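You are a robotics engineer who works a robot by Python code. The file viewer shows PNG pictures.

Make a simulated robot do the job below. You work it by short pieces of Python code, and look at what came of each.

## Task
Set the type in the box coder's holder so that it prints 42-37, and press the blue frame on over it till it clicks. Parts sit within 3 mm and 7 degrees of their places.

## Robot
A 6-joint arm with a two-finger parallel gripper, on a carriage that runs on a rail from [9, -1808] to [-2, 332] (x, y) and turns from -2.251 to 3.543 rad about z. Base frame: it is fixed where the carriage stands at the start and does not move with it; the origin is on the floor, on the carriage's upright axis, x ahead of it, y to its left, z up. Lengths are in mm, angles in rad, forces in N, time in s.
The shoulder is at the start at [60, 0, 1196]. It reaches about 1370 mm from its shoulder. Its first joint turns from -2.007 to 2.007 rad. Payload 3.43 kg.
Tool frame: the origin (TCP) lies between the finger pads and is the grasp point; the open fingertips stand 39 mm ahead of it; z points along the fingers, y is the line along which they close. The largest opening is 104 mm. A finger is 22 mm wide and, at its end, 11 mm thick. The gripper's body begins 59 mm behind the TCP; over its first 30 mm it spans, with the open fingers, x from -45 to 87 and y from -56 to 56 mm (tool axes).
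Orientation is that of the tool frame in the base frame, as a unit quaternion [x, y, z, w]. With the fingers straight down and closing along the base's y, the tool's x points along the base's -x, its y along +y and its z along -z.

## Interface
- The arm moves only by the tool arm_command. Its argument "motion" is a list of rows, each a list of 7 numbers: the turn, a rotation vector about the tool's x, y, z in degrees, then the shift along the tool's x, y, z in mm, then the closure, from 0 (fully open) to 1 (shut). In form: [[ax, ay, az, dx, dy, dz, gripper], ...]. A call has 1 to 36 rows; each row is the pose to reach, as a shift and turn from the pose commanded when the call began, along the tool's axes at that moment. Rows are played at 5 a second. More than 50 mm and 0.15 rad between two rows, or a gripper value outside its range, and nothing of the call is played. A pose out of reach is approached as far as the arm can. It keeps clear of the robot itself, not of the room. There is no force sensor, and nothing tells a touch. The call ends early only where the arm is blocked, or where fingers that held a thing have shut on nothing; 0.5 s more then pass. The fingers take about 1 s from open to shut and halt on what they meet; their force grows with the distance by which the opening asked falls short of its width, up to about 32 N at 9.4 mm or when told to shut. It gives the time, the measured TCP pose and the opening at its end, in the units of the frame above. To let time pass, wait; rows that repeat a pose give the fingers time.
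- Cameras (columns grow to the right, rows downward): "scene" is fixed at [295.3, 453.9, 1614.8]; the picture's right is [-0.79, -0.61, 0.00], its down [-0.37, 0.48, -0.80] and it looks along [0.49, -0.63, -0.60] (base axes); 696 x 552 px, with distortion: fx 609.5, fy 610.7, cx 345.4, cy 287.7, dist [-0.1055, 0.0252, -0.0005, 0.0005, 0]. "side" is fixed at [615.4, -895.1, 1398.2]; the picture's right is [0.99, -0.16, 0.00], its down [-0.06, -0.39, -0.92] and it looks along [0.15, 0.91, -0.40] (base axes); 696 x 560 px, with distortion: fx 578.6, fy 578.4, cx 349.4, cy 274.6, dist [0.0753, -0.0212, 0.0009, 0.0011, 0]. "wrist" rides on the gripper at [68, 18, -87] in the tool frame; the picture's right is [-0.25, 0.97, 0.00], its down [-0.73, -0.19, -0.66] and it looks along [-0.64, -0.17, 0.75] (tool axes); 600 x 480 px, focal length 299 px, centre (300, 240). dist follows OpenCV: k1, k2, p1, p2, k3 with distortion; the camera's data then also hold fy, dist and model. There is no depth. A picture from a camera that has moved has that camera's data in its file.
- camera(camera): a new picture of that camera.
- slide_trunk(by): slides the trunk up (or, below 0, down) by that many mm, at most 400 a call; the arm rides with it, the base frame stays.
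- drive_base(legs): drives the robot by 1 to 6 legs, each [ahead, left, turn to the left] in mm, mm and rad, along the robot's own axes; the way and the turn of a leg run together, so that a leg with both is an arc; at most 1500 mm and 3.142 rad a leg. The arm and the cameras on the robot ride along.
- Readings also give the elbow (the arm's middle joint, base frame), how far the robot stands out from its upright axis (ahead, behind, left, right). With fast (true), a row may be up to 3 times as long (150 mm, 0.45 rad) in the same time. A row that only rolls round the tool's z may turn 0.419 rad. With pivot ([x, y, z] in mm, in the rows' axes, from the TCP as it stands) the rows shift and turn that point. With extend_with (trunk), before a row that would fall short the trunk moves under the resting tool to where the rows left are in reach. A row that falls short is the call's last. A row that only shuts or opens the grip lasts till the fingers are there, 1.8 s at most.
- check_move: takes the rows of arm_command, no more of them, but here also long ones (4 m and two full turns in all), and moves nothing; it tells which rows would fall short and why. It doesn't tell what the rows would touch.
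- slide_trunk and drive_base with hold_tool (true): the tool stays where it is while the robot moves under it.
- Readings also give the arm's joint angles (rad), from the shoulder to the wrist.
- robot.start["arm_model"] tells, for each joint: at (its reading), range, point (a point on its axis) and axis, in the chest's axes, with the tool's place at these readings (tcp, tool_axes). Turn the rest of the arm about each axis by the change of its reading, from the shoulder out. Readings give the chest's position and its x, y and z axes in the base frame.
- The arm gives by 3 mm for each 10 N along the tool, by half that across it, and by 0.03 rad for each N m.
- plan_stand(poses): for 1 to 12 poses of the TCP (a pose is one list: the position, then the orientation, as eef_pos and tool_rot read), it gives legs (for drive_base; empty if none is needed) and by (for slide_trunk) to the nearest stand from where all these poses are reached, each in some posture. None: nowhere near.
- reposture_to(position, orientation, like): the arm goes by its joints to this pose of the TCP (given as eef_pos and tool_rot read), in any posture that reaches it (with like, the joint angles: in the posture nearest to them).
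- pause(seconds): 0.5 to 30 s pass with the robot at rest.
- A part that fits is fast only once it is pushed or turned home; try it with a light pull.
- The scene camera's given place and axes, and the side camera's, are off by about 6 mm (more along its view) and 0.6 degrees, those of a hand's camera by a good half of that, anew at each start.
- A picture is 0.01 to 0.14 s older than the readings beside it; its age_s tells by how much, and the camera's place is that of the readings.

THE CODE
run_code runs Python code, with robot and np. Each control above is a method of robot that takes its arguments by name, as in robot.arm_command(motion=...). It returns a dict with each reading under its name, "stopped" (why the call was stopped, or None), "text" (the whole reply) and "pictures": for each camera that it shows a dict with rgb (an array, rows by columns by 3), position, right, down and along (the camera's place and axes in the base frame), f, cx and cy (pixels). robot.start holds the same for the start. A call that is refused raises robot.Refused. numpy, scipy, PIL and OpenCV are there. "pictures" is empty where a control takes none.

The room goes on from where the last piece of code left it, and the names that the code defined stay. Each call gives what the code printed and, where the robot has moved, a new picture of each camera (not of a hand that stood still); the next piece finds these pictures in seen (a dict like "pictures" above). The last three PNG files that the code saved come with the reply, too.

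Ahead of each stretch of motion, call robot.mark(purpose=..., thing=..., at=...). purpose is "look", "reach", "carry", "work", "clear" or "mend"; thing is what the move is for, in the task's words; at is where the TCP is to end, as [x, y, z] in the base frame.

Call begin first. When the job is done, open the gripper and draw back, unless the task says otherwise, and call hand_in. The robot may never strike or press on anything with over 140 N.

Request:
begin()

```text
The code runs in /workdir/runs/start0.
t: 0.0
eef_pos: [392.2, -44.5, 1313.5]
tool_rot: [0.062, 0.998, -0.001, -0.003]
finger_gap: 103.9
joint angles: [0.133, -0.007, 0.0, 2.56, -0.002, 0.593, -0.009]
elbow: [97.8, -5.1, 1884.1]
trunk travel left (down, up): [-811.0, 179.0]
robot x, y, heading: [-2.7, 1.1, 0.005]
stands out: [457.0, 247.0, 563.0, 2039.0]
chest position: [-0.5, 0.2, 1195.3]
chest axes: [[1.0, 0.0, 0.0], [0.0, 1.0, 0.0], [0.0, 0.0, 1.0]]
at 0 s; pictures: scene, wrist, side
```

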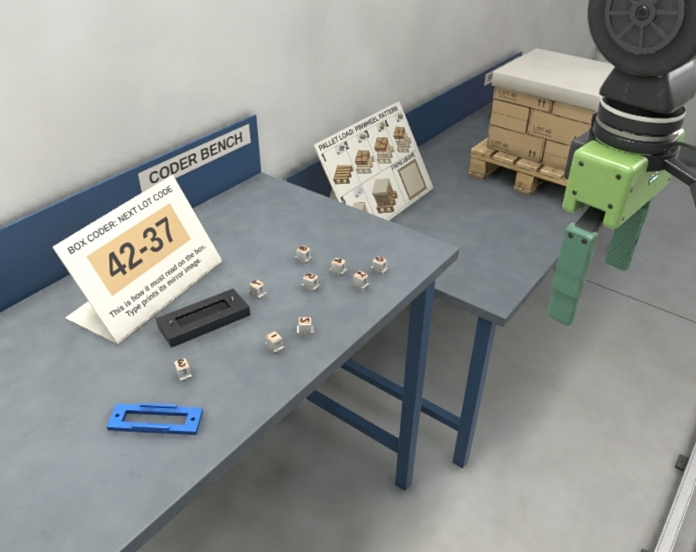

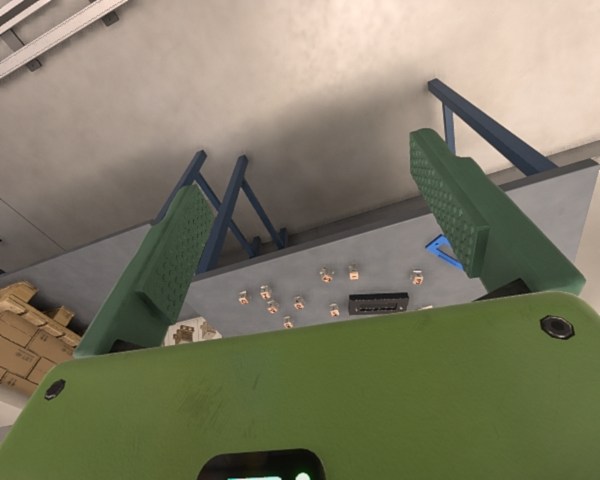

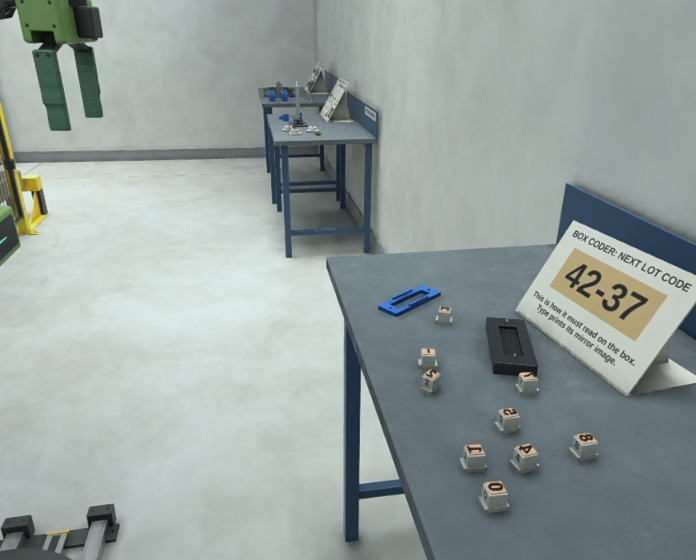

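```python
import cv2, json
from PIL import Image
S=robot.start
for k,v in S.items():
    if k not in('pictures','text'): print(k,v)
for c,p in S['pictures'].items():
    print(c,{k:(v if k!='rgb' else v.shape) for k,v in p.items()})
def crop(p,box,s,name):
    im=p['rgb'] if isinstance(p,dict) else p
    x0,y0,x1,y1=box
    o=cv2.resize(im[y0:y1,x0:x1],None,fx=s,fy=s,interpolation=cv2.INTER_CUBIC)
    Image.fromarray(o).save(name)
crop(S['pictures']['scene'],(90,220,410,450),4,'a.png')
crop(S['pictures']['side'],(370,270,630,530),5,'b.png')
crop(S['pictures']['wrist'],(220,220,480,350),5,'c.png')
```

```text
stopped None
t 0.0
eef_pos [392.2, -44.5, 1313.5]
tool_rot [0.062, 0.998, -0.001, -0.003]
finger_gap 103.9
joint angles [0.133, -0.007, 0.0, 2.56, -0.002, 0.593, -0.009]
elbow [97.8, -5.1, 1884.1]
trunk travel left (down, up) [-811.0, 179.0]
robot x, y, heading [-2.7, 1.1, 0.005]
stands out [457.0, 247.0, 563.0, 2039.0]
chest position [-0.5, 0.2, 1195.3]
chest axes [[1.0, 0.0, 0.0], [0.0, 1.0, 0.0], [0.0, 0.0, 1.0]]
arm_model {'at': [0.1323, -0.00716, 0.0, 2.56005, -0.00244, 0.59341, -0.00785], 'range': [[-1.95477, 1.95477], [-0.31416, 2.70526], [0.0, 0.0], [0.03491, 2.56563], [-2.86234, 2.86234], [-2.00713, 2.00713], [-3.00197, 3.00197]], 'point': [[60.0, 0.0, -100.0], [60.0, 0.0, 0.0], [58.5, 0.2, 207.0], [101.2, -5.5, 690.3], [220.4, -21.3, 593.7], [392.6, -44.2, 333.5], [392.3, -44.3, 263.5]], 'axis': [[0.0, 0.0, -1.0], [0.1319, 0.9913, 0.0], [0.0, 0.0, 0.0], [0.1319, 0.9913, 0.0], [0.5504, -0.0732, -0.8317], [0.1298, 0.9915, -0.0014], [-0.0049, -0.0007, -1.0]], 'slides': [False, False, False, False, False, False, False], 'tcp': [391.6, -44.4, 119.0], 'tool_axes': [[-0.9925, 0.122, 0.0047], [0.122, 0.9925, -0.0013], [-0.0049, -0.0007, -1.0]]}
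scene {'position': array([ 295.3,  453.9, 1614.8]), 'right': array([-0.7912, -0.6116,  0.    ]), 'down': array([-0.3692,  0.4776, -0.7972]), 'along': array([ 0.4876, -0.6307, -0.6037]), 'f': 609.5, 'cx': 345.4, 'cy': 287.7, 'fy': 610.7, 'dist': array([-0.1055,  0.0252, -0.0005,  0.0005,  0.    ]), 'model': 'radial', 'age_s': 0.078, 'rgb': (552, 696, 3)}
wrist {'position': array([ 327.1,  -17.9, 1402.9]), 'right': array([ 0.3685,  0.9296, -0.0025]), 'down': array([ 0.7035, -0.2772,  0.6544]), 'along': array([ 0.6077, -0.2429, -0.7561]), 'f': 299.0, 'cx': 300.0, 'cy': 240.0, 'age_s': 0.047, 'rgb': (480, 600, 3)}
side {'position': array([ 615.4, -895.1, 1398.2]), 'right': array([ 0.9866, -0.1631,  0.    ]), 'down': array([-0.0646, -0.3906, -0.9183]), 'along': array([ 0.1498,  0.906 , -0.3959]), 'f': 578.6, 'cx': 349.4, 'cy': 274.6, 'fy': 578.4, 'dist': array([ 0.0753, -0.0212,  0.0009,  0.0011,  0.    ]), 'model': 'radial', 'age_s': 0.104, 'rgb': (560, 696, 3)}
at 0 s; pictures: a.png, b.png, c.png
```

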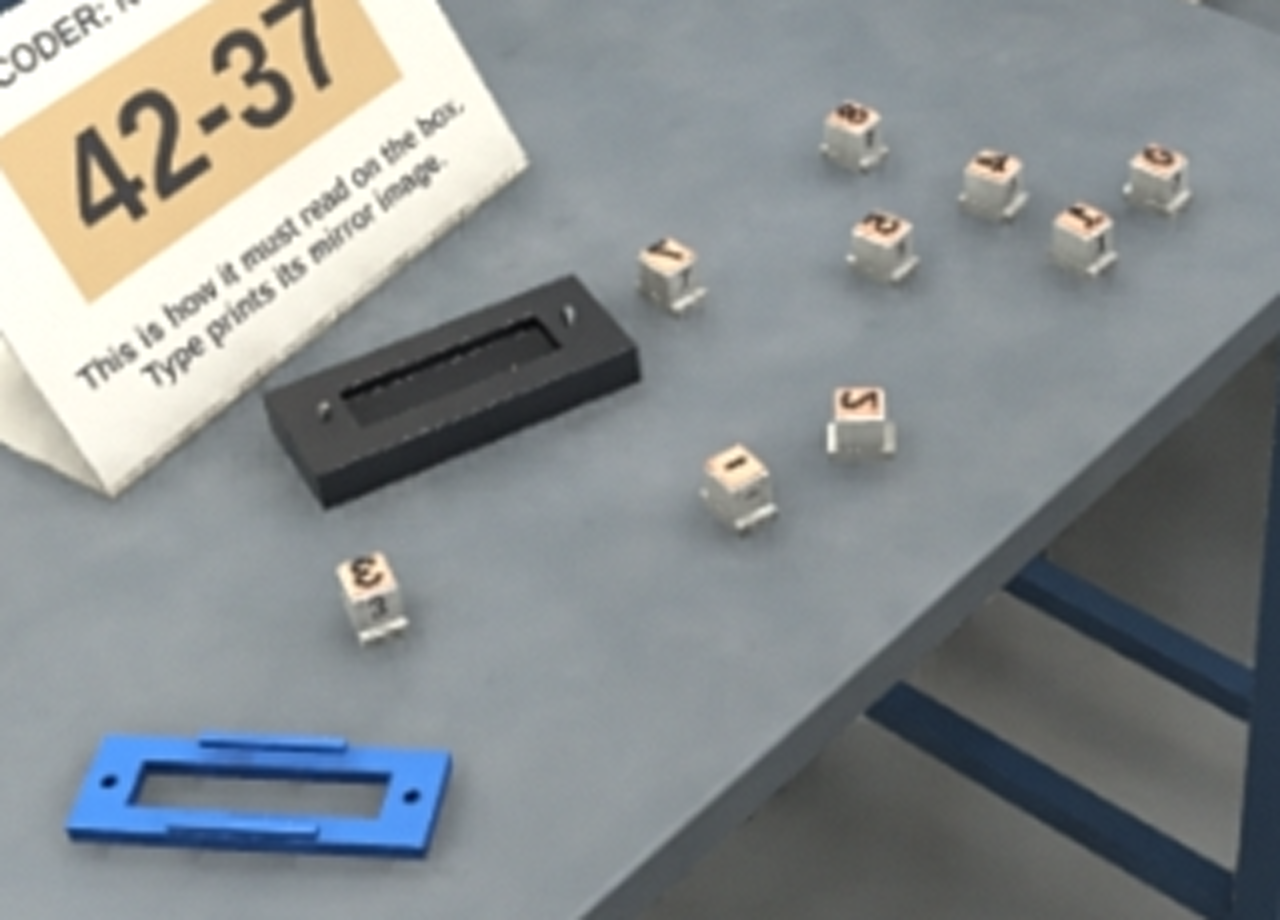

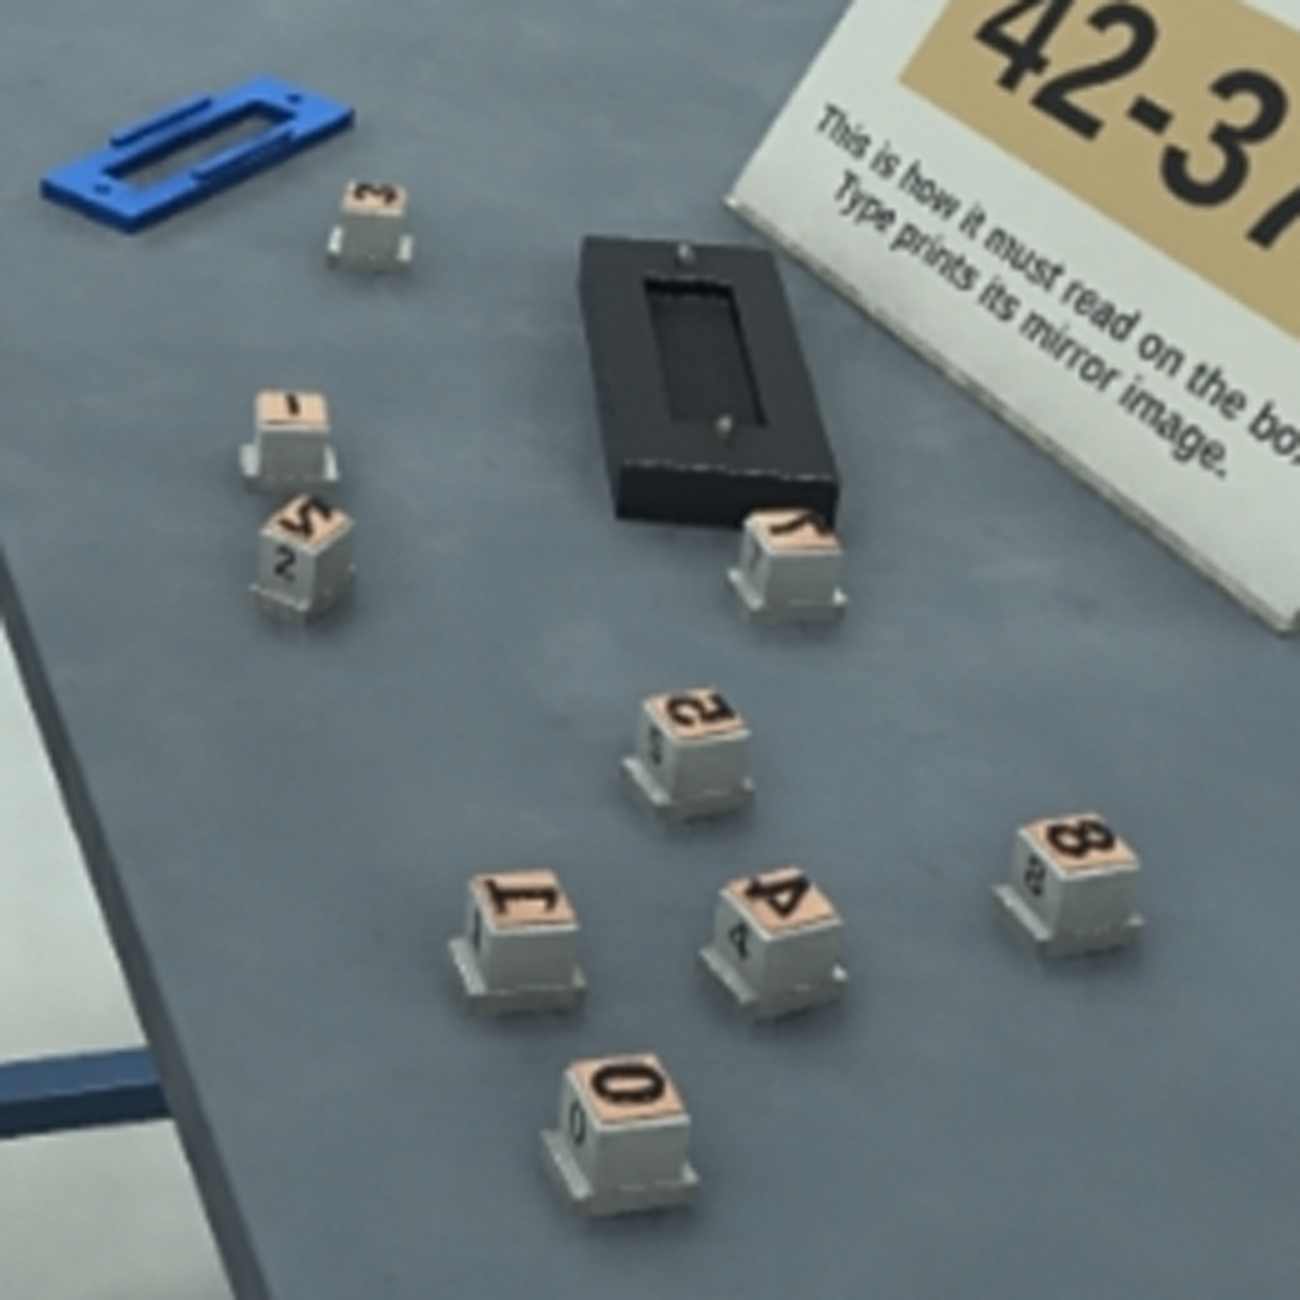

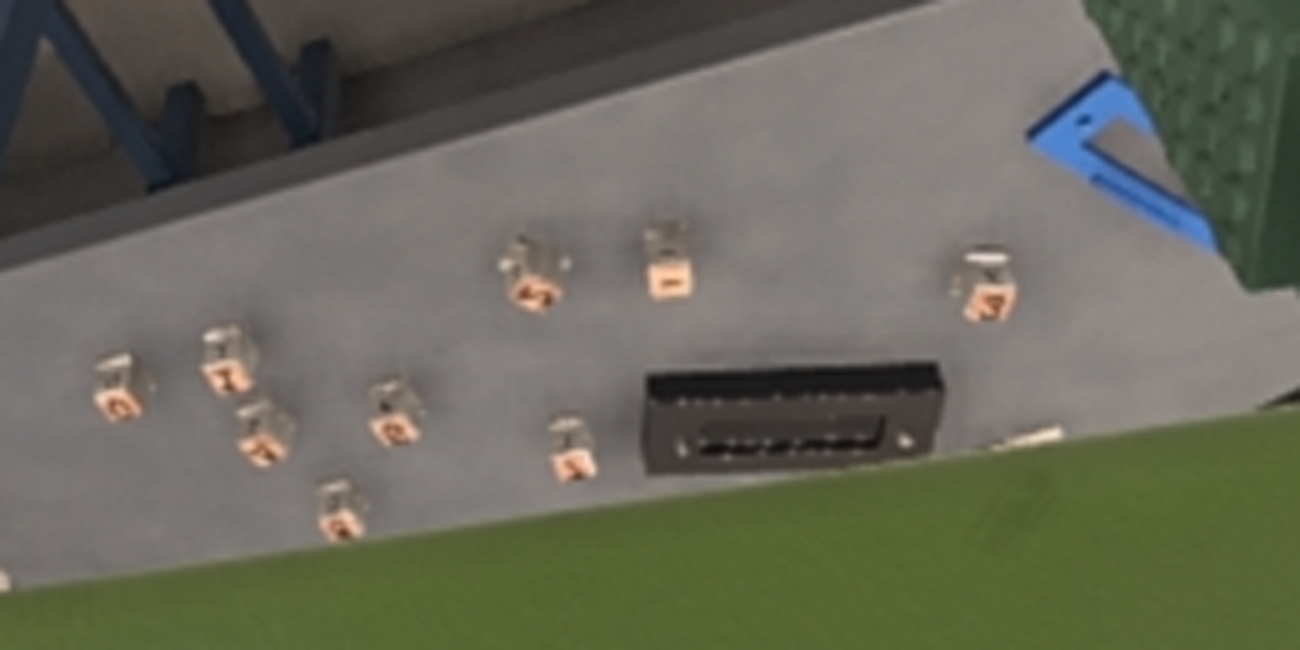

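```python
from scipy.spatial.transform import Rotation as Rot
from scipy.optimize import least_squares
np.set_printoptions(precision=2,suppress=True,linewidth=160)
def camR(p):
    M=np.array([p['right'],p['down'],p['along']],float)
    u,_,vt=np.linalg.svd(M); return u@vt
def Kof(p): return np.array([[p['f'],0,p['cx']],[0,p.get('fy',p['f']),p['cy']],[0,0,1.]])
def Dof(p): return np.array(p.get('dist',np.zeros(5)),float)
def ray(p,uv):
    x=cv2.undistortPoints(np.array([[uv]],float),Kof(p),Dof(p))[0,0]
    d=camR(p).T@np.array([x[0],x[1],1]); return np.array(p['position'],float),d/np.linalg.norm(d)
def proj(p,X):
    X=np.atleast_2d(np.array(X,float))
    Xc=(X-p['position'])@camR(p).T
    return cv2.projectPoints(Xc,np.zeros(3),np.zeros(3),Kof(p),Dof(p))[0][:,0]
def onz(p,uv,z):
    o,d=ray(p,uv); return o+d*(z-o[2])/d[2]
def tri(obs):
    A=np.zeros((3,3));b=np.zeros(3);rs=[ray(p,uv) for p,uv in obs]
    for o,d in rs:
        M=np.eye(3)-np.outer(d,d);A+=M;b+=M@o
    X=np.linalg.solve(A,b)
    return X,[float(np.linalg.norm(np.cross(X-o,d)).round(1)) for o,d in rs]
P0=S['pictures']
def un(box,s): return lambda x,y:(box[0]+(x+.5)/s-.5,box[1]+(y+.5)/s-.5)
A=un((90,220),4);B=un((370,270),5);C=un((220,220),5)
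pts={'3':(A(364,571),B(376,196),C(990,303)),'-':(A(735,464),B(292,407),C(670,281)),'2':(A(859,402),B(307,517),C(535,295)),
'7':(A(667,254),B(792,528),C(575,466)),'5':(A(883,226),B(697,712),C(396,429)),'1':(A(1085,218),B(522,897),C(228,378)),
'4':(A(994,165),B(779,898),C(263,451)),'8':(A(853,116),B(1080,842),C(343,526)),'0':(A(1158,159),B(627,1087),C(120,406)),
'hFL':(A(321,477),B(583,238),C(943,386)),'hFR':(A(638,347),B(622,463),C(645,400)),'hBR':(A(573,274),B(838,478),C(645,474)),'hBL':(A(264,399),B(775,250),None),
'pinL':(A(324,404),B(684,247),C(907,443)),'pinR':(A(569,308),B(724,419),C(683,451)),
'fh1':(A(411,796),B(101,188),C(1084,121)),'fh2':(A(108,781),B(294,98),None)}
for k,v in pts.items():
    o=[(P0[c],u) for c,u in zip(('scene','side','wrist'),v) if u is not None]
    print(k,tri(o[:2]),tri(o))
```

```text
3 (array([956.13,  45.9 , 905.53]), [2.8, 2.8]) (array([956.2 ,  45.74, 905.68]), [2.7, 2.9, 0.3])
- (array([879.92, -99.31, 905.72]), [2.3, 2.3]) (array([880.3 , -98.66, 906.22]), [1.7, 3.0, 1.5])
2 (array([ 864.9 , -164.29,  906.04]), [1.8, 1.8]) (array([ 865.37, -163.42,  906.5 ]), [1.2, 2.6, 1.7])
7 (array([1010.32, -190.74,  905.74]), [2.9, 2.9]) (array([1010.79, -188.92,  905.53]), [3.1, 3.3, 2.2])
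5 (array([ 943.13, -273.41,  905.63]), [2.1, 2.1]) (array([ 943.9 , -270.68,  904.97]), [3.3, 2.8, 3.2])
1 (array([ 867.82, -339.26,  906.33]), [2.1, 2.1]) (array([ 869.  , -336.18,  905.74]), [3.2, 3.3, 3.9])
4 (array([ 931.97, -348.08,  905.81]), [2.4, 2.4]) (array([ 933.15, -345.54,  905.5 ]), [2.9, 3.6, 3.5])
8 (array([1018.34, -338.11,  905.51]), [2.8, 2.8]) (array([1019.52, -335.01,  904.41]), [4.2, 3.4, 3.9])
0 (array([ 868.79, -403.8 ,  905.96]), [2.4, 2.4]) (array([ 870.09, -400.88,  905.09]), [3.4, 3.5, 3.8])
hFL (array([1025.52,   14.19,  897.84]), [2.1, 2.1]) (array([1025.51,   14.43,  897.79]), [2.2, 2.1, 0.3])
hFR (array([ 978.47, -137.28,  898.26]), [2.2, 2.2]) (array([ 978.5 , -136.9 ,  898.15]), [2.3, 2.2, 0.4])
hBR (array([1042.2 , -156.95,  899.25]), [2.6, 2.6]) (array([1042.42, -155.77,  898.97]), [2.9, 2.7, 1.4])
hBL (array([1091.11,   -5.01,  896.82]), [1.3, 1.3]) (array([1091.11,   -5.01,  896.82]), [1.3, 1.3])
pinL (array([1052.94,  -12.8 ,  906.65]), [3.1, 3.1]) (array([1053.2 ,  -12.22,  907.18]), [2.6, 3.7, 1.4])
pinR (array([1015.5 , -130.1 ,  907.47]), [2.8, 2.8]) (array([1015.88, -128.57,  907.56]), [2.8, 3.4, 1.9])
fh1 (array([863.55, 105.66, 886.18]), [2.1, 2.1]) (array([864.24, 104.84, 887.19]), [1.4, 3.1, 2.4])
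fh2 (array([963.51, 176.33, 886.05]), [2.3, 2.3]) (array([963.51, 176.33, 886.05]), [2.3, 2.3])
at 0 s; pictures: none, as the robot has not moved
```

```python
sc,sd=P0['scene'],P0['side']
for k,(a,b) in {'cardBL':(A(112,496),B(727,203)),'cardBR':(A(529,162),B(1290,632)),'cardTL':((53,249),(574,221)),'tblcornerFarFront':((0,0),(0,0))}.items():
    if a!=(0,0): print(k,tri([(sc,a),(sd,b)]))
print('hFR bottom',tri([(sc,A(641,381)),(sd,B(616,517))]))
crop(sc,(145,275,275,355),10,'a.png')
crop(sd,(470,305,555,400),12,'b.png')
crop(sc,(100,350,215,445),10,'c.png')
print(robot.start['text'])
```

```text
cardBL (array([1109.67,   70.43,  878.33]), [3.0, 3.0])
cardBR (array([1152.94, -228.02,  879.58]), [2.9, 2.9])
cardTL (array([1212.26,   86.47, 1051.4 ]), [1.3, 1.3])
hFR bottom (array([ 978.72, -136.88,  877.67]), [2.4, 2.4])
t: 0.0
eef_pos: [392.2, -44.5, 1313.5]
tool_rot: [0.062, 0.998, -0.001, -0.003]
finger_gap: 103.9
joint angles: [0.133, -0.007, 0.0, 2.56, -0.002, 0.593, -0.009]
elbow: [97.8, -5.1, 1884.1]
trunk travel left (down, up): [-811.0, 179.0]
robot x, y, heading: [-2.7, 1.1, 0.005]
stands out: [457.0, 247.0, 563.0, 2039.0]
chest position: [-0.5, 0.2, 1195.3]
chest axes: [[1.0, 0.0, 0.0], [0.0, 1.0, 0.0], [0.0, 0.0, 1.0]]
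at 0 s; pictures: a.png, b.png, c.png
```

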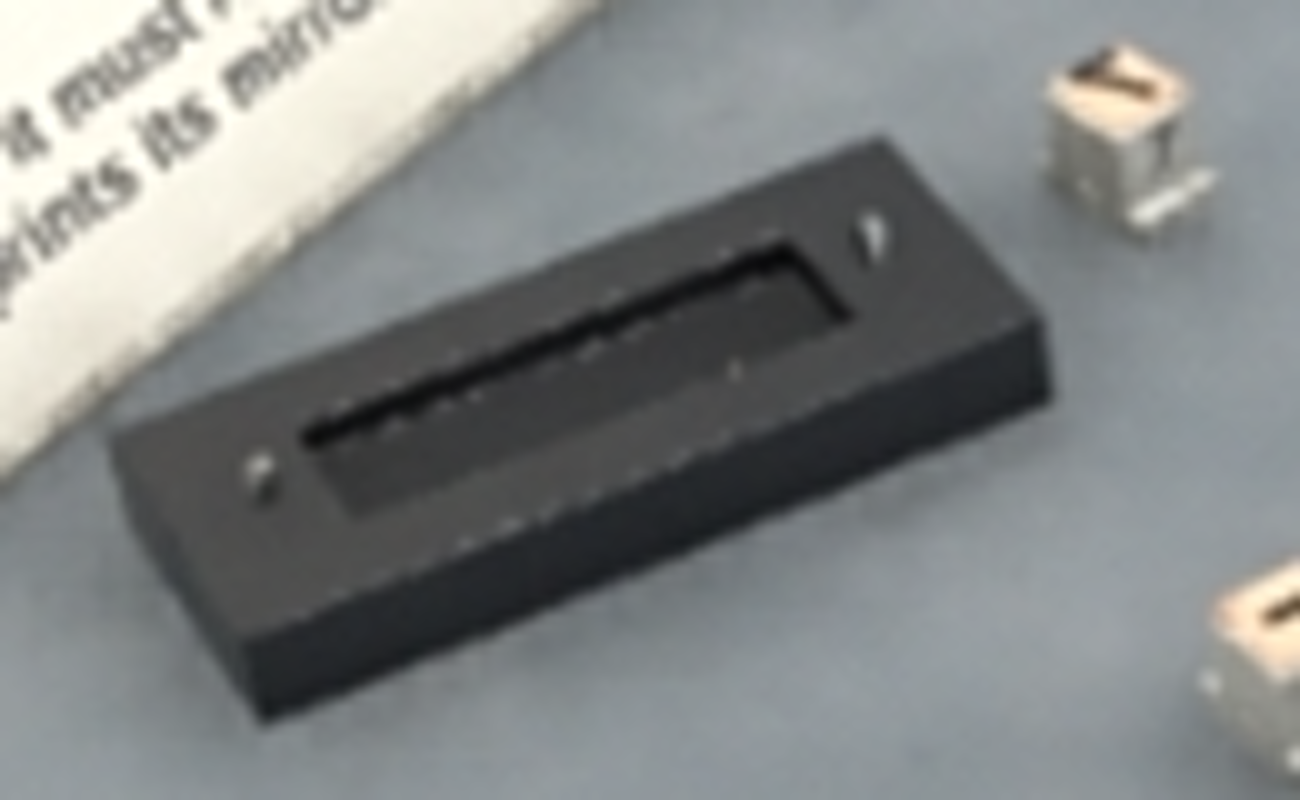

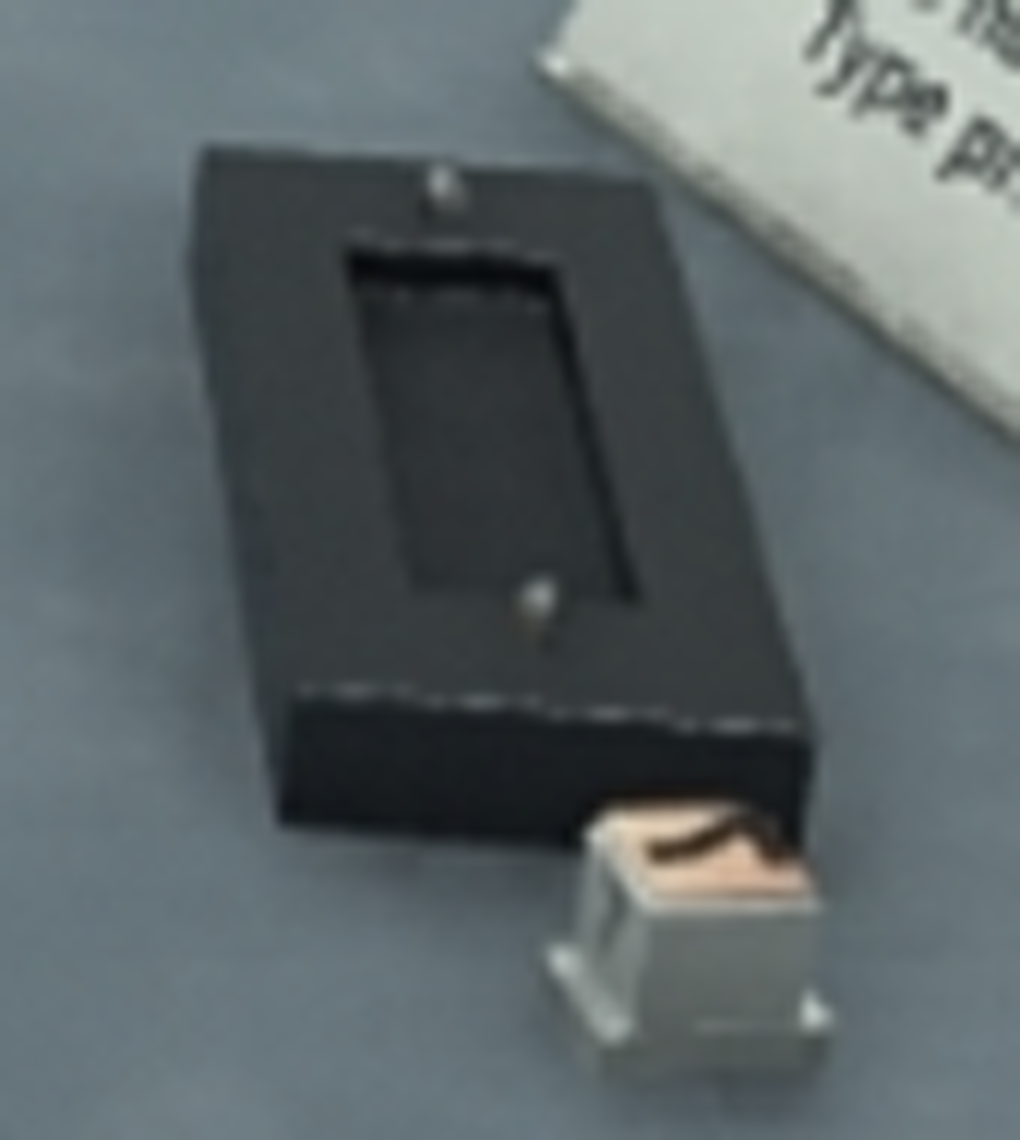

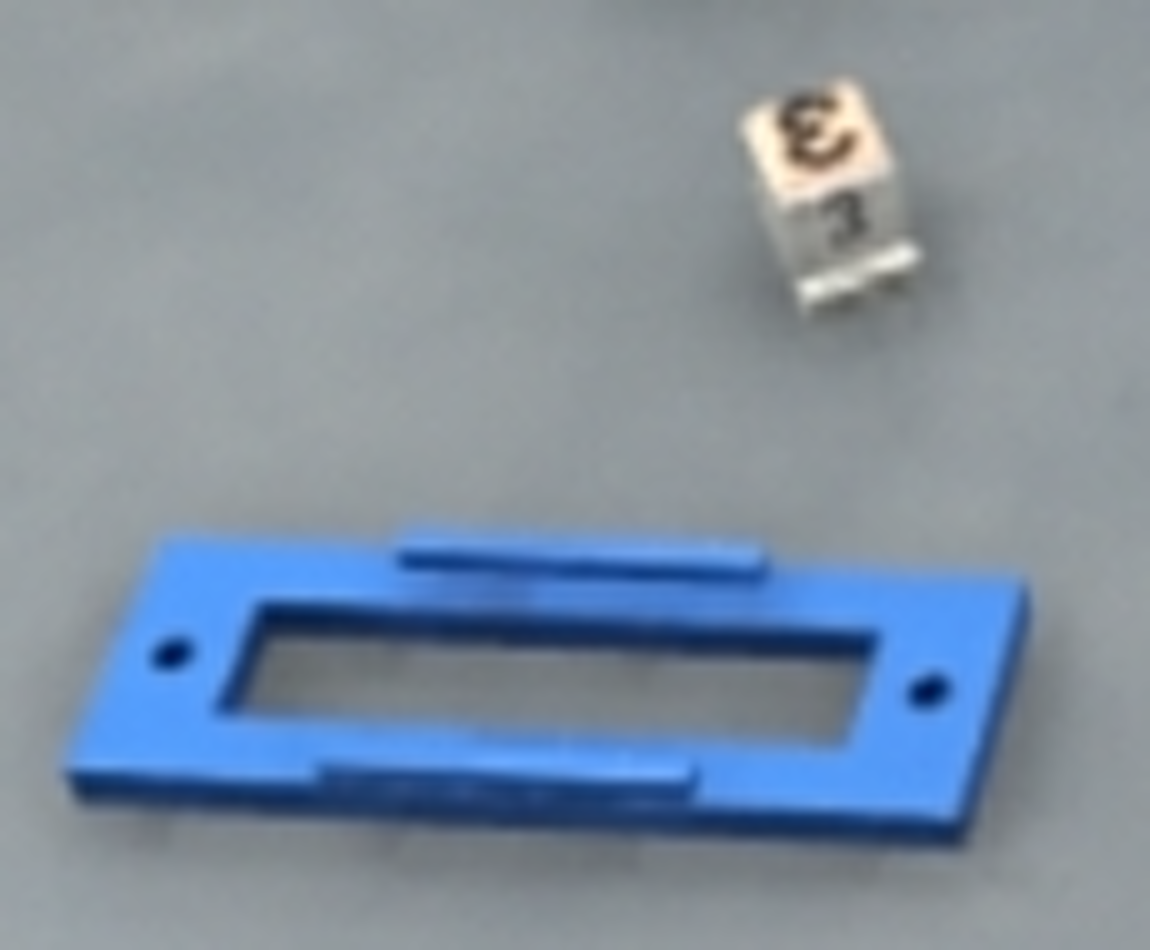

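```python
from scipy.interpolate import PchipInterpolator, CubicSpline
def Ryaw(deg):
    a=np.radians(deg);c,s=np.cos(a),np.sin(a)
    return np.array([[-s,c,0],[c,s,0],[0,0,-1.]]).T
def yawof(R): return np.degrees(np.arctan2(R[1,1],R[0,1]))
R0=Rot.from_quat(S['tool_rot']).as_matrix()
Rct=camR(P0['wrist'])@R0   # camera axes in tool frame (rows)
tct=R0.T@(P0['wrist']['position']-np.array(S['eef_pos']))
print(Rct.round(4).tolist(),tct,yawof(R0))
cmd={'p':np.array(S['eef_pos'],float),'R':R0.copy(),'g':0.0}
def G(gap): return float(np.clip(1-gap/104.,0,1))
def rows_of(poses):
    out=[]
    for p,R,g in poses:
        out.append([*np.degrees(Rot.from_matrix(cmd['R'].T@R).as_rotvec()),*(cmd['R'].T@(np.array(p)-cmd['p'])),float(g)])
    return [[round(float(x),4) for x in r] for r in out]
def plan(ctrl,R1,g1,vmax=44,wmax=0.13,nmin=3,rwin=(0,1),gwin=(0,1),acc=14):
    """Bezier from the commanded pose through control points; eased"""
    Pn=np.array([cmd['p']]+[np.array(c,float) for c in ctrl])
    from math import comb
    t=np.linspace(0,1,600);n=len(Pn)-1
    Bz=sum(comb(n,i)*((1-t)**(n-i)*t**i)[:,None]*Pn[i] for i in range(n+1))
    s=np.r_[0,np.cumsum(np.linalg.norm(np.diff(Bz,axis=0),axis=1))];L=max(s[-1],1e-6)
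    rv=Rot.from_matrix(cmd['R'].T@R1).as_rotvec()
    for N in range(nmin,37):
        k=np.arange(N)+.5
        v=np.minimum(np.minimum(k,N-k)*acc,vmax)
        if v.sum()<L and N<36: continue
        u=np.cumsum(v)/v.sum()
        tt=np.arange(1,N+1)/N
        def w(win):
            x=np.clip((tt-win[0])/(win[1]-win[0]),0,1); return .5*x+.5*x*x*(3-2*x)
        ur=w(rwin)
        if np.max(np.diff(np.r_[0,ur]))*np.linalg.norm(rv)<=wmax: break
    ug=w(gwin)
    return [(np.array([np.interp(u[i]*L,s,Bz[:,j]) for j in range(3)]) if i<N-1 else Pn[-1],cmd['R']@Rot.from_rotvec(rv*ur[i]).as_matrix(),cmd['g']+(g1-cmd['g'])*ug[i]) for i in range(N)]
LOG=[]
def run(poses,tag=''):
    r=robot.arm_command(motion=rows_of(poses))
    cmd['p'],cmd['R'],cmd['g']=np.array(poses[-1][0],float),poses[-1][1],poses[-1][2]
    Rm=Rot.from_quat(r['tool_rot']).as_matrix()
    print(tag,'t',r['t'],'stopped',r['stopped'],'pos',r['eef_pos'],'err',np.array(r['eef_pos'])-cmd['p'],'rot err deg',np.degrees(Rot.from_matrix(Rm@cmd['R'].T).as_rotvec()),'gap',r['finger_gap'])
    LOG.append((tag,r,dict(cmd)))
    return r
def fakecam(p,R):
    M=Rct@R.T
    return dict(position=np.array(p)+R@tct,right=M[0],down=M[1],along=M[2],f=299.,cx=300.,cy=240.)
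H=np.array([[1025.5,14.2,898],[978.5,-137,898],[1042,-157,898],[1091,-5,898],[1010,-190,906]])
for p in ([1030,-50,1050],[1035,-40,1030],[1020,-60,1080]):
    print(p,proj(fakecam(p,Ryaw(-12)),H).round().tolist())
print(proj(fakecam([0,0,0],np.eye(3)),[[11,30,39],[11,-30,39],[-11,30,39],[-11,-30,39]]))
ps=plan([[750,0,1280],[1000,10,1130],[1032,-42,1035]],Ryaw(-12),G(64))
print(len(ps));print(robot.check_move(motion=rows_of(ps))['text'])
# yaw of the 7 from the fixed cameras
E=un((145,275),10)
print([onz(sc,E(*q),906) for q in [(1046,88),(1118,42),(1193,80),(1118,135)]])
```

```text
[[-0.2506, 0.9681, -0.0013], [-0.7285, -0.1895, -0.6583], [-0.6375, -0.164, 0.7528]] [ 68.42  18.13 -89.04] 82.89062058255527
[1030, -50, 1050] [[248.0, 10.0], [292.0, 210.0], [360.0, 201.0], [355.0, -14.0], [342.0, 241.0]]
[1035, -40, 1030] [[246.0, 36.0], [292.0, 232.0], [362.0, 223.0], [357.0, 11.0], [343.0, 262.0]]
[1020, -60, 1080] [[258.0, -18.0], [297.0, 182.0], [362.0, 173.0], [358.0, -42.0], [345.0, 213.0]]
[[358.68 137.99]
 [231.31 169.25]
 [364.37 180.89]
 [248.17 206.59]]
20
every row is in reach
[array([1024.85, -182.91,  906.  ]), array([1024.33, -202.42,  906.  ]), array([1003.88, -202.41,  906.  ]), array([1003.03, -180.65,  906.  ])]
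at 0 s; pictures: scene, wrist, side
```

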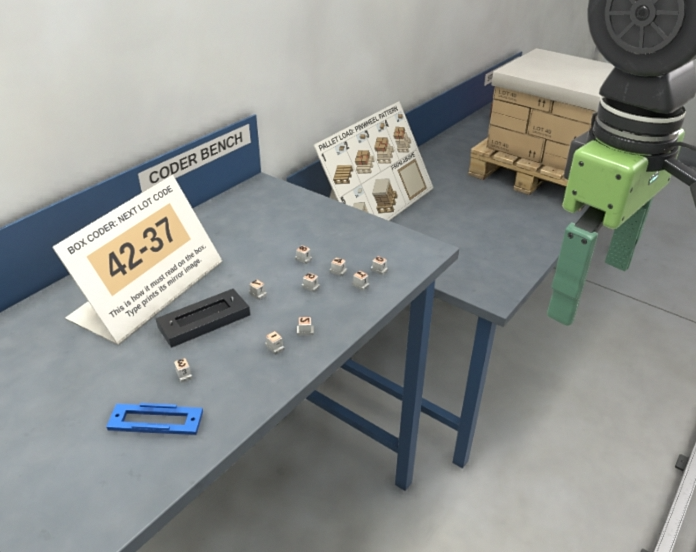

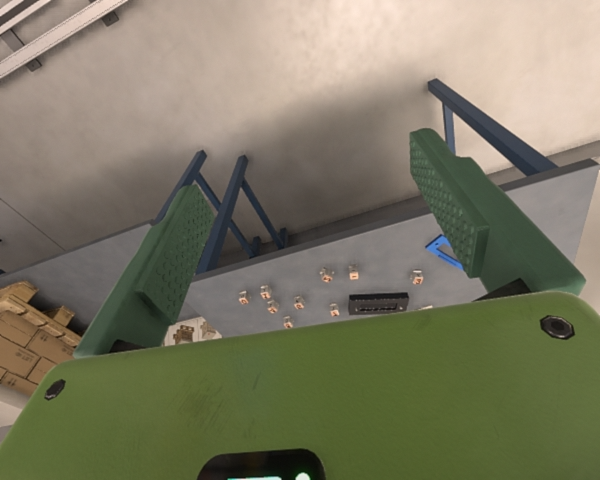

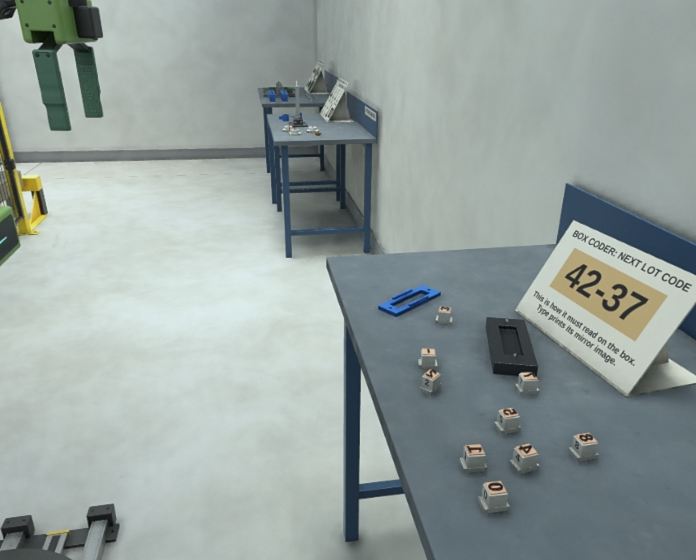

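```python
robot.mark(purpose='reach',thing='type 7',at=[1011,-192,933])
r=run(plan([[750,-20,1280],[1000,-10,1130],[1032,-48,1020]],Ryaw(-12),G(66)),'in1')
print(r['text']);print(r['pictures'].keys())
```

```text
in1 t 4.8 stopped None pos [1032.1, -45.2, 1021.5] err [0.1 2.8 1.5] rot err deg [ 0.07 -0.09  0.23] gap 64.6
t: 4.8
eef_pos: [1032.1, -45.2, 1021.5]
tool_rot: [0.776, 0.631, 0.001, 0.0]
finger_gap: 64.6
joint angles: [0.047, 1.012, 0.0, 1.326, 0.002, 0.803, 1.728]
elbow: [670.2, -29.9, 1522.3]
joints allow a turn about the tool's z of: [1.222, -4.712]
trunk travel left (down, up): [-811.0, 179.0]
robot x, y, heading: [-2.7, 1.1, 0.005]
stands out: [1092.0, 247.0, 563.0, 2039.0]
chest position: [-0.6, 0.2, 1195.3]
chest axes: [[1.0, 0.0, 0.0001], [0.0, 1.0, 0.0], [-0.0001, 0.0, 1.0]]
dict_keys([])
at 5 s; pictures: scene, wrist, side
```

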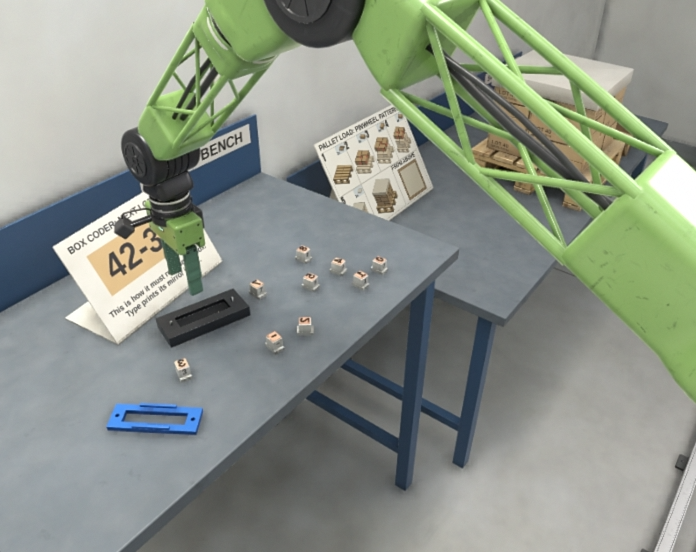

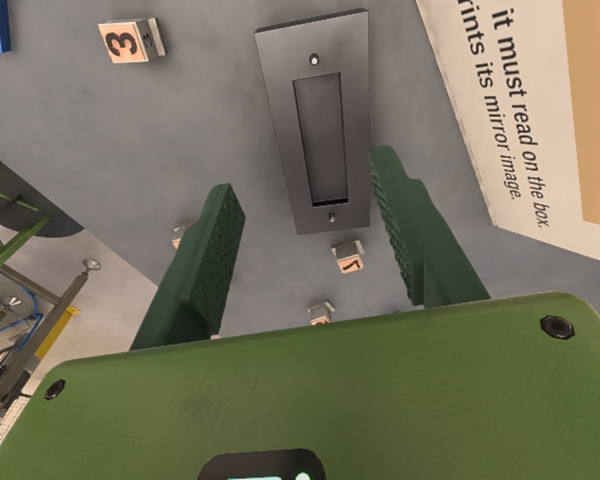

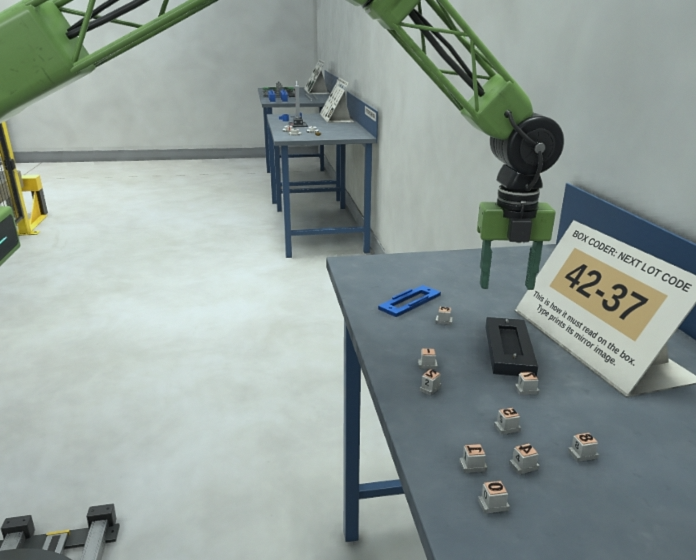

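```python
V={}
V['in1']=(dict(seen),r)
w=seen['wrist'];print({k:v for k,v in w.items() if k!='rgb'})
Rm=Rot.from_quat(r['tool_rot']).as_matrix()
print((camR(w)@Rm).round(4).tolist(),Rm.T@(w['position']-r['eef_pos']))
q=robot.camera(camera='wrist');print(q['eef_pos'],q['tool_rot'],q['t'],q['pictures']['wrist']['position'],np.abs(q['pictures']['wrist']['rgb'].astype(int)-w['rgb']).mean())
def cropg(p,box,s,name,gam=1,pts=None,lines=None):
    im=p['rgb'] if isinstance(p,dict) else p
    x0,y0,x1,y1=box
    o=cv2.resize(im[y0:y1,x0:x1].astype(np.float32),None,fx=s,fy=s,interpolation=cv2.INTER_CUBIC)
    o=(255*(np.clip(o,0,255)/255)**gam).astype(np.uint8).copy()
    f=lambda u:(int(round(((u[0]-x0+.5)*s-.5)*16)),int(round(((u[1]-y0+.5)*s-.5)*16)))
    if pts is not None:
        for u in pts: cv2.circle(o,f(u),32,(255,0,0),-1,cv2.LINE_AA,4)
    if lines is not None:
        for l in lines:
            cv2.line(o,f(l[0]),f(l[1]),l[2] if len(l)>2 else (255,0,0),1,cv2.LINE_AA,4)
    Image.fromarray(o).save(name)
cropg(w,(240,0,390,130),8,'a.png',.7)
cropg(w,(280,170,400,290),9,'b.png',.7)
cropg(w,(85,0,185,80),10,'c.png',.8)
```

```text
{'position': array([1063.3,   17.3, 1110.6]), 'right': array([ 0.9 , -0.44,  0.  ]), 'down': array([-0.34, -0.68,  0.65]), 'along': array([-0.29, -0.59, -0.76]), 'f': 299.0, 'cx': 300.0, 'cy': 240.0, 'age_s': 0.025}
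[[-0.2525, 0.9676, 0.0008], [-0.7308, -0.1901, -0.6556], [-0.6342, -0.1661, 0.7551]] [ 67.69  17.91 -88.97]
Traceback (most recent call last):
  File "code6", line 7, in <module>
    q=robot.camera(camera='wrist');print(q['eef_pos'],q['tool_rot'],q['t'],q['pictures']['wrist']['position'],np.abs(q['pictures']['wrist']['rgb'].astype(int)-w['rgb']).mean())
                                         ~^^^^^^^^^^^
KeyError: 'eef_pos'
at 5 s; pictures: none, as the robot has not moved
```

```python
print(q.keys(),q['text'],q['pictures']['wrist']['position'],np.abs(q['pictures']['wrist']['rgb'].astype(int)-w['rgb']).mean())
def cropg(p,box,s,name,gam=1,pts=None,lines=None):
    im=p['rgb'] if isinstance(p,dict) else p
    x0,y0,x1,y1=box
    o=cv2.resize(im[y0:y1,x0:x1].astype(np.float32),None,fx=s,fy=s,interpolation=cv2.INTER_CUBIC)
    o=(255*(np.clip(o,0,255)/255)**gam).astype(np.uint8).copy()
    f=lambda u:(int(round(((u[0]-x0+.5)*s-.5)*16)),int(round(((u[1]-y0+.5)*s-.5)*16)))
    if pts is not None:
        for u in pts: cv2.circle(o,f(u),32,(255,0,0),-1,cv2.LINE_AA,4)
    if lines is not None:
        for l in lines:
            cv2.line(o,f(l[0]),f(l[1]),l[2] if len(l)>2 else (255,0,0),1,cv2.LINE_AA,4)
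    Image.fromarray(o).save(name)
cropg(w,(240,0,390,130),8,'a.png',.7)
cropg(w,(280,170,400,290),9,'b.png',.7)
cropg(w,(85,0,185,80),10,'c.png',.8)
```

```text
dict_keys(['stopped', 'text', 'taken', 'pictures']) taken [1063.3   17.3 1110.6] 13.196747685185185
at 5 s; pictures: a.png, b.png, c.png
```

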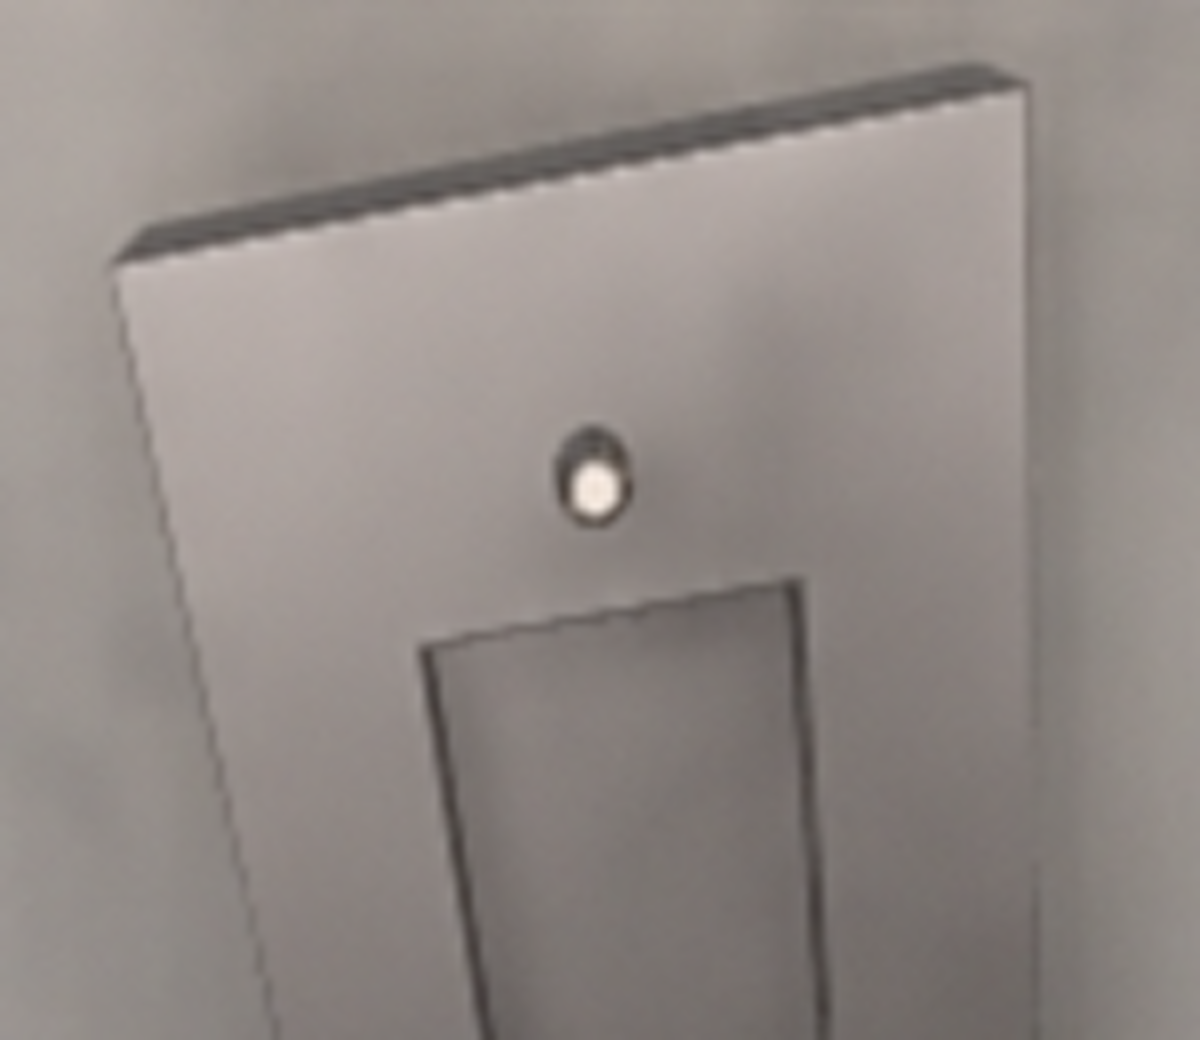

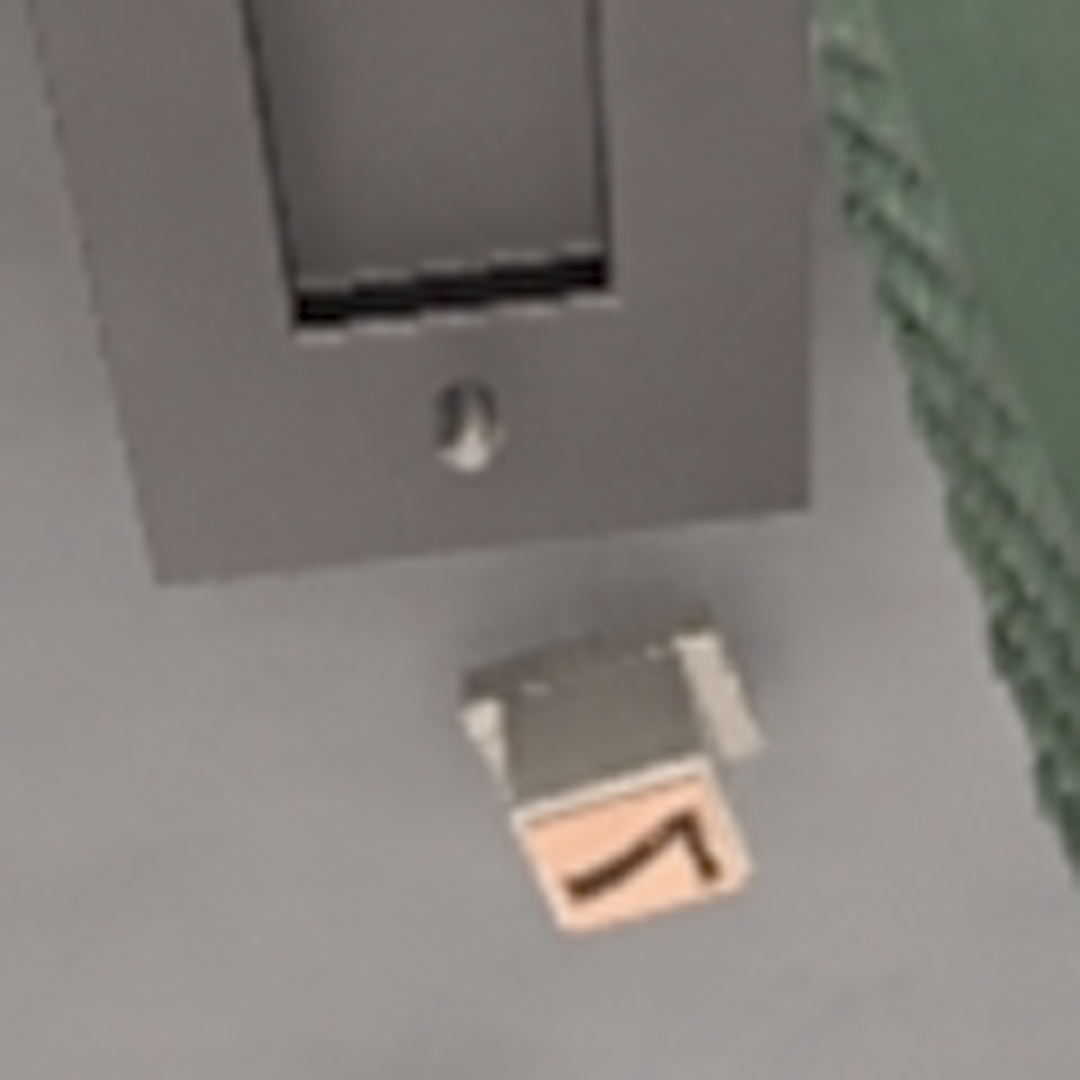

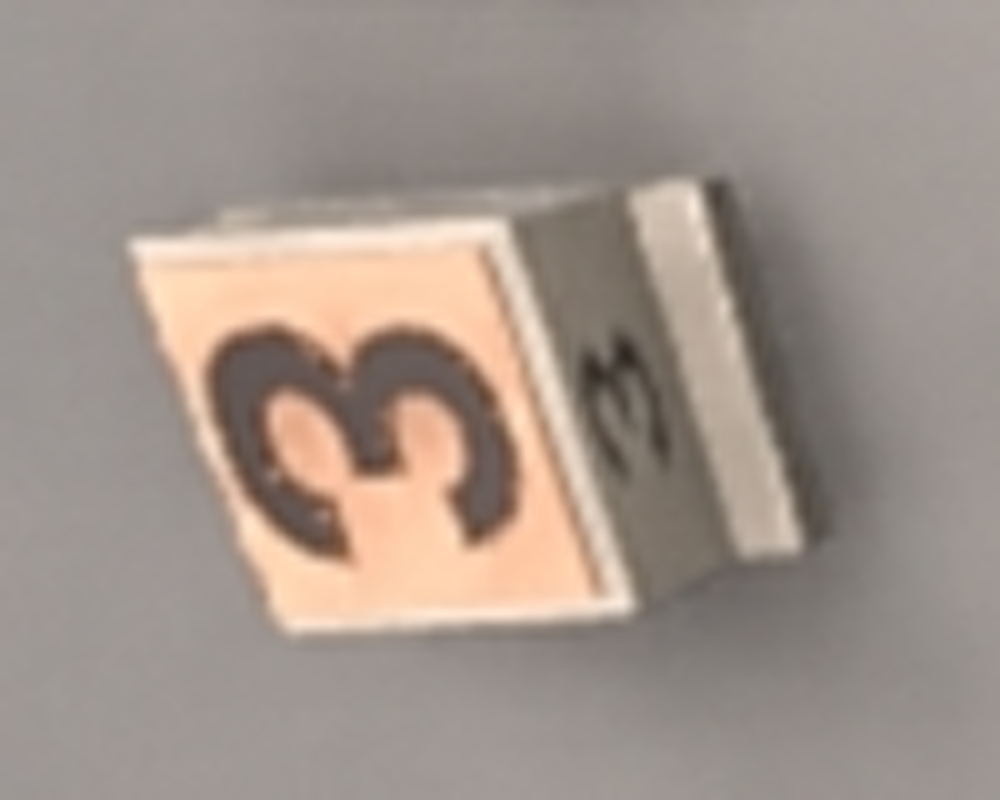

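```python
a_=un((240,0),8);b_=un((280,170),9);c_=un((85,0),10)
hold1={'FL':a_(112,266),'BL':a_(1029,85),'BR':b_(809,510),'FR':b_(157,585)}
pock1={'FL':a_(419,648),'BL':a_(802,576),'BR':b_(610,291),'FR':b_(292,330)}
for n,d in(('holder',hold1),('pocket',pock1)):
    X=np.array([onz(w,u,898) for u in d.values()]);print(n,X,np.linalg.norm(X-np.roll(X,1,0),axis=1))
t7=[b_(511,815),b_(709,755),b_(756,880),b_(563,936)]
X=np.array([onz(w,u,904) for u in t7]);print(X,X.mean(0),np.linalg.norm(X-np.roll(X,1,0),axis=1))
t3=[c_(128,240),c_(509,218),c_(638,610),c_(283,634)]
X=np.array([onz(w,u,904) for u in t3]);print(X,X.mean(0),np.linalg.norm(X-np.roll(X,1,0),axis=1))
cropg(w,(150,165,280,355),6,'a.png',.6)
cropg(w,(350,130,500,320),6,'b.png',.6)
cropg(seen['side'],(465,190,570,300),9,'c.png',.8,pts=proj(sd,[np.array(r['eef_pos'])+Rm@np.array([x,y,39]) for x in(-11,11) for y in(-32.3,32.3)]))
```

```text
holder [[1028.68    8.95  898.  ]
 [1092.32  -10.84  898.  ]
 [1045.12 -160.58  898.  ]
 [ 982.03 -140.22  898.  ]] [156.3   66.64 157.01  66.29]
pocket [[1037.2   -23.63  898.  ]
 [1066.68  -32.51  898.  ]
 [1036.43 -127.02  898.  ]
 [1007.77 -117.73  898.  ]] [98.6  30.79 99.23 30.13]
[[1003.97 -181.55  904.  ]
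 [1026.02 -182.56  904.  ]
 [1024.41 -202.92  904.  ]
 [1002.08 -201.93  904.  ]] [1014.12 -192.24  904.  ] [20.47 22.08 20.42 22.35]
[[953.35  51.85 904.  ]
 [973.29  43.08 904.  ]
 [965.6   25.58 904.  ]
 [945.45  34.17 904.  ]] [959.42  38.67 904.  ] [19.37 21.79 19.11 21.9 ]
at 5 s; pictures: a.png, b.png, c.png
```

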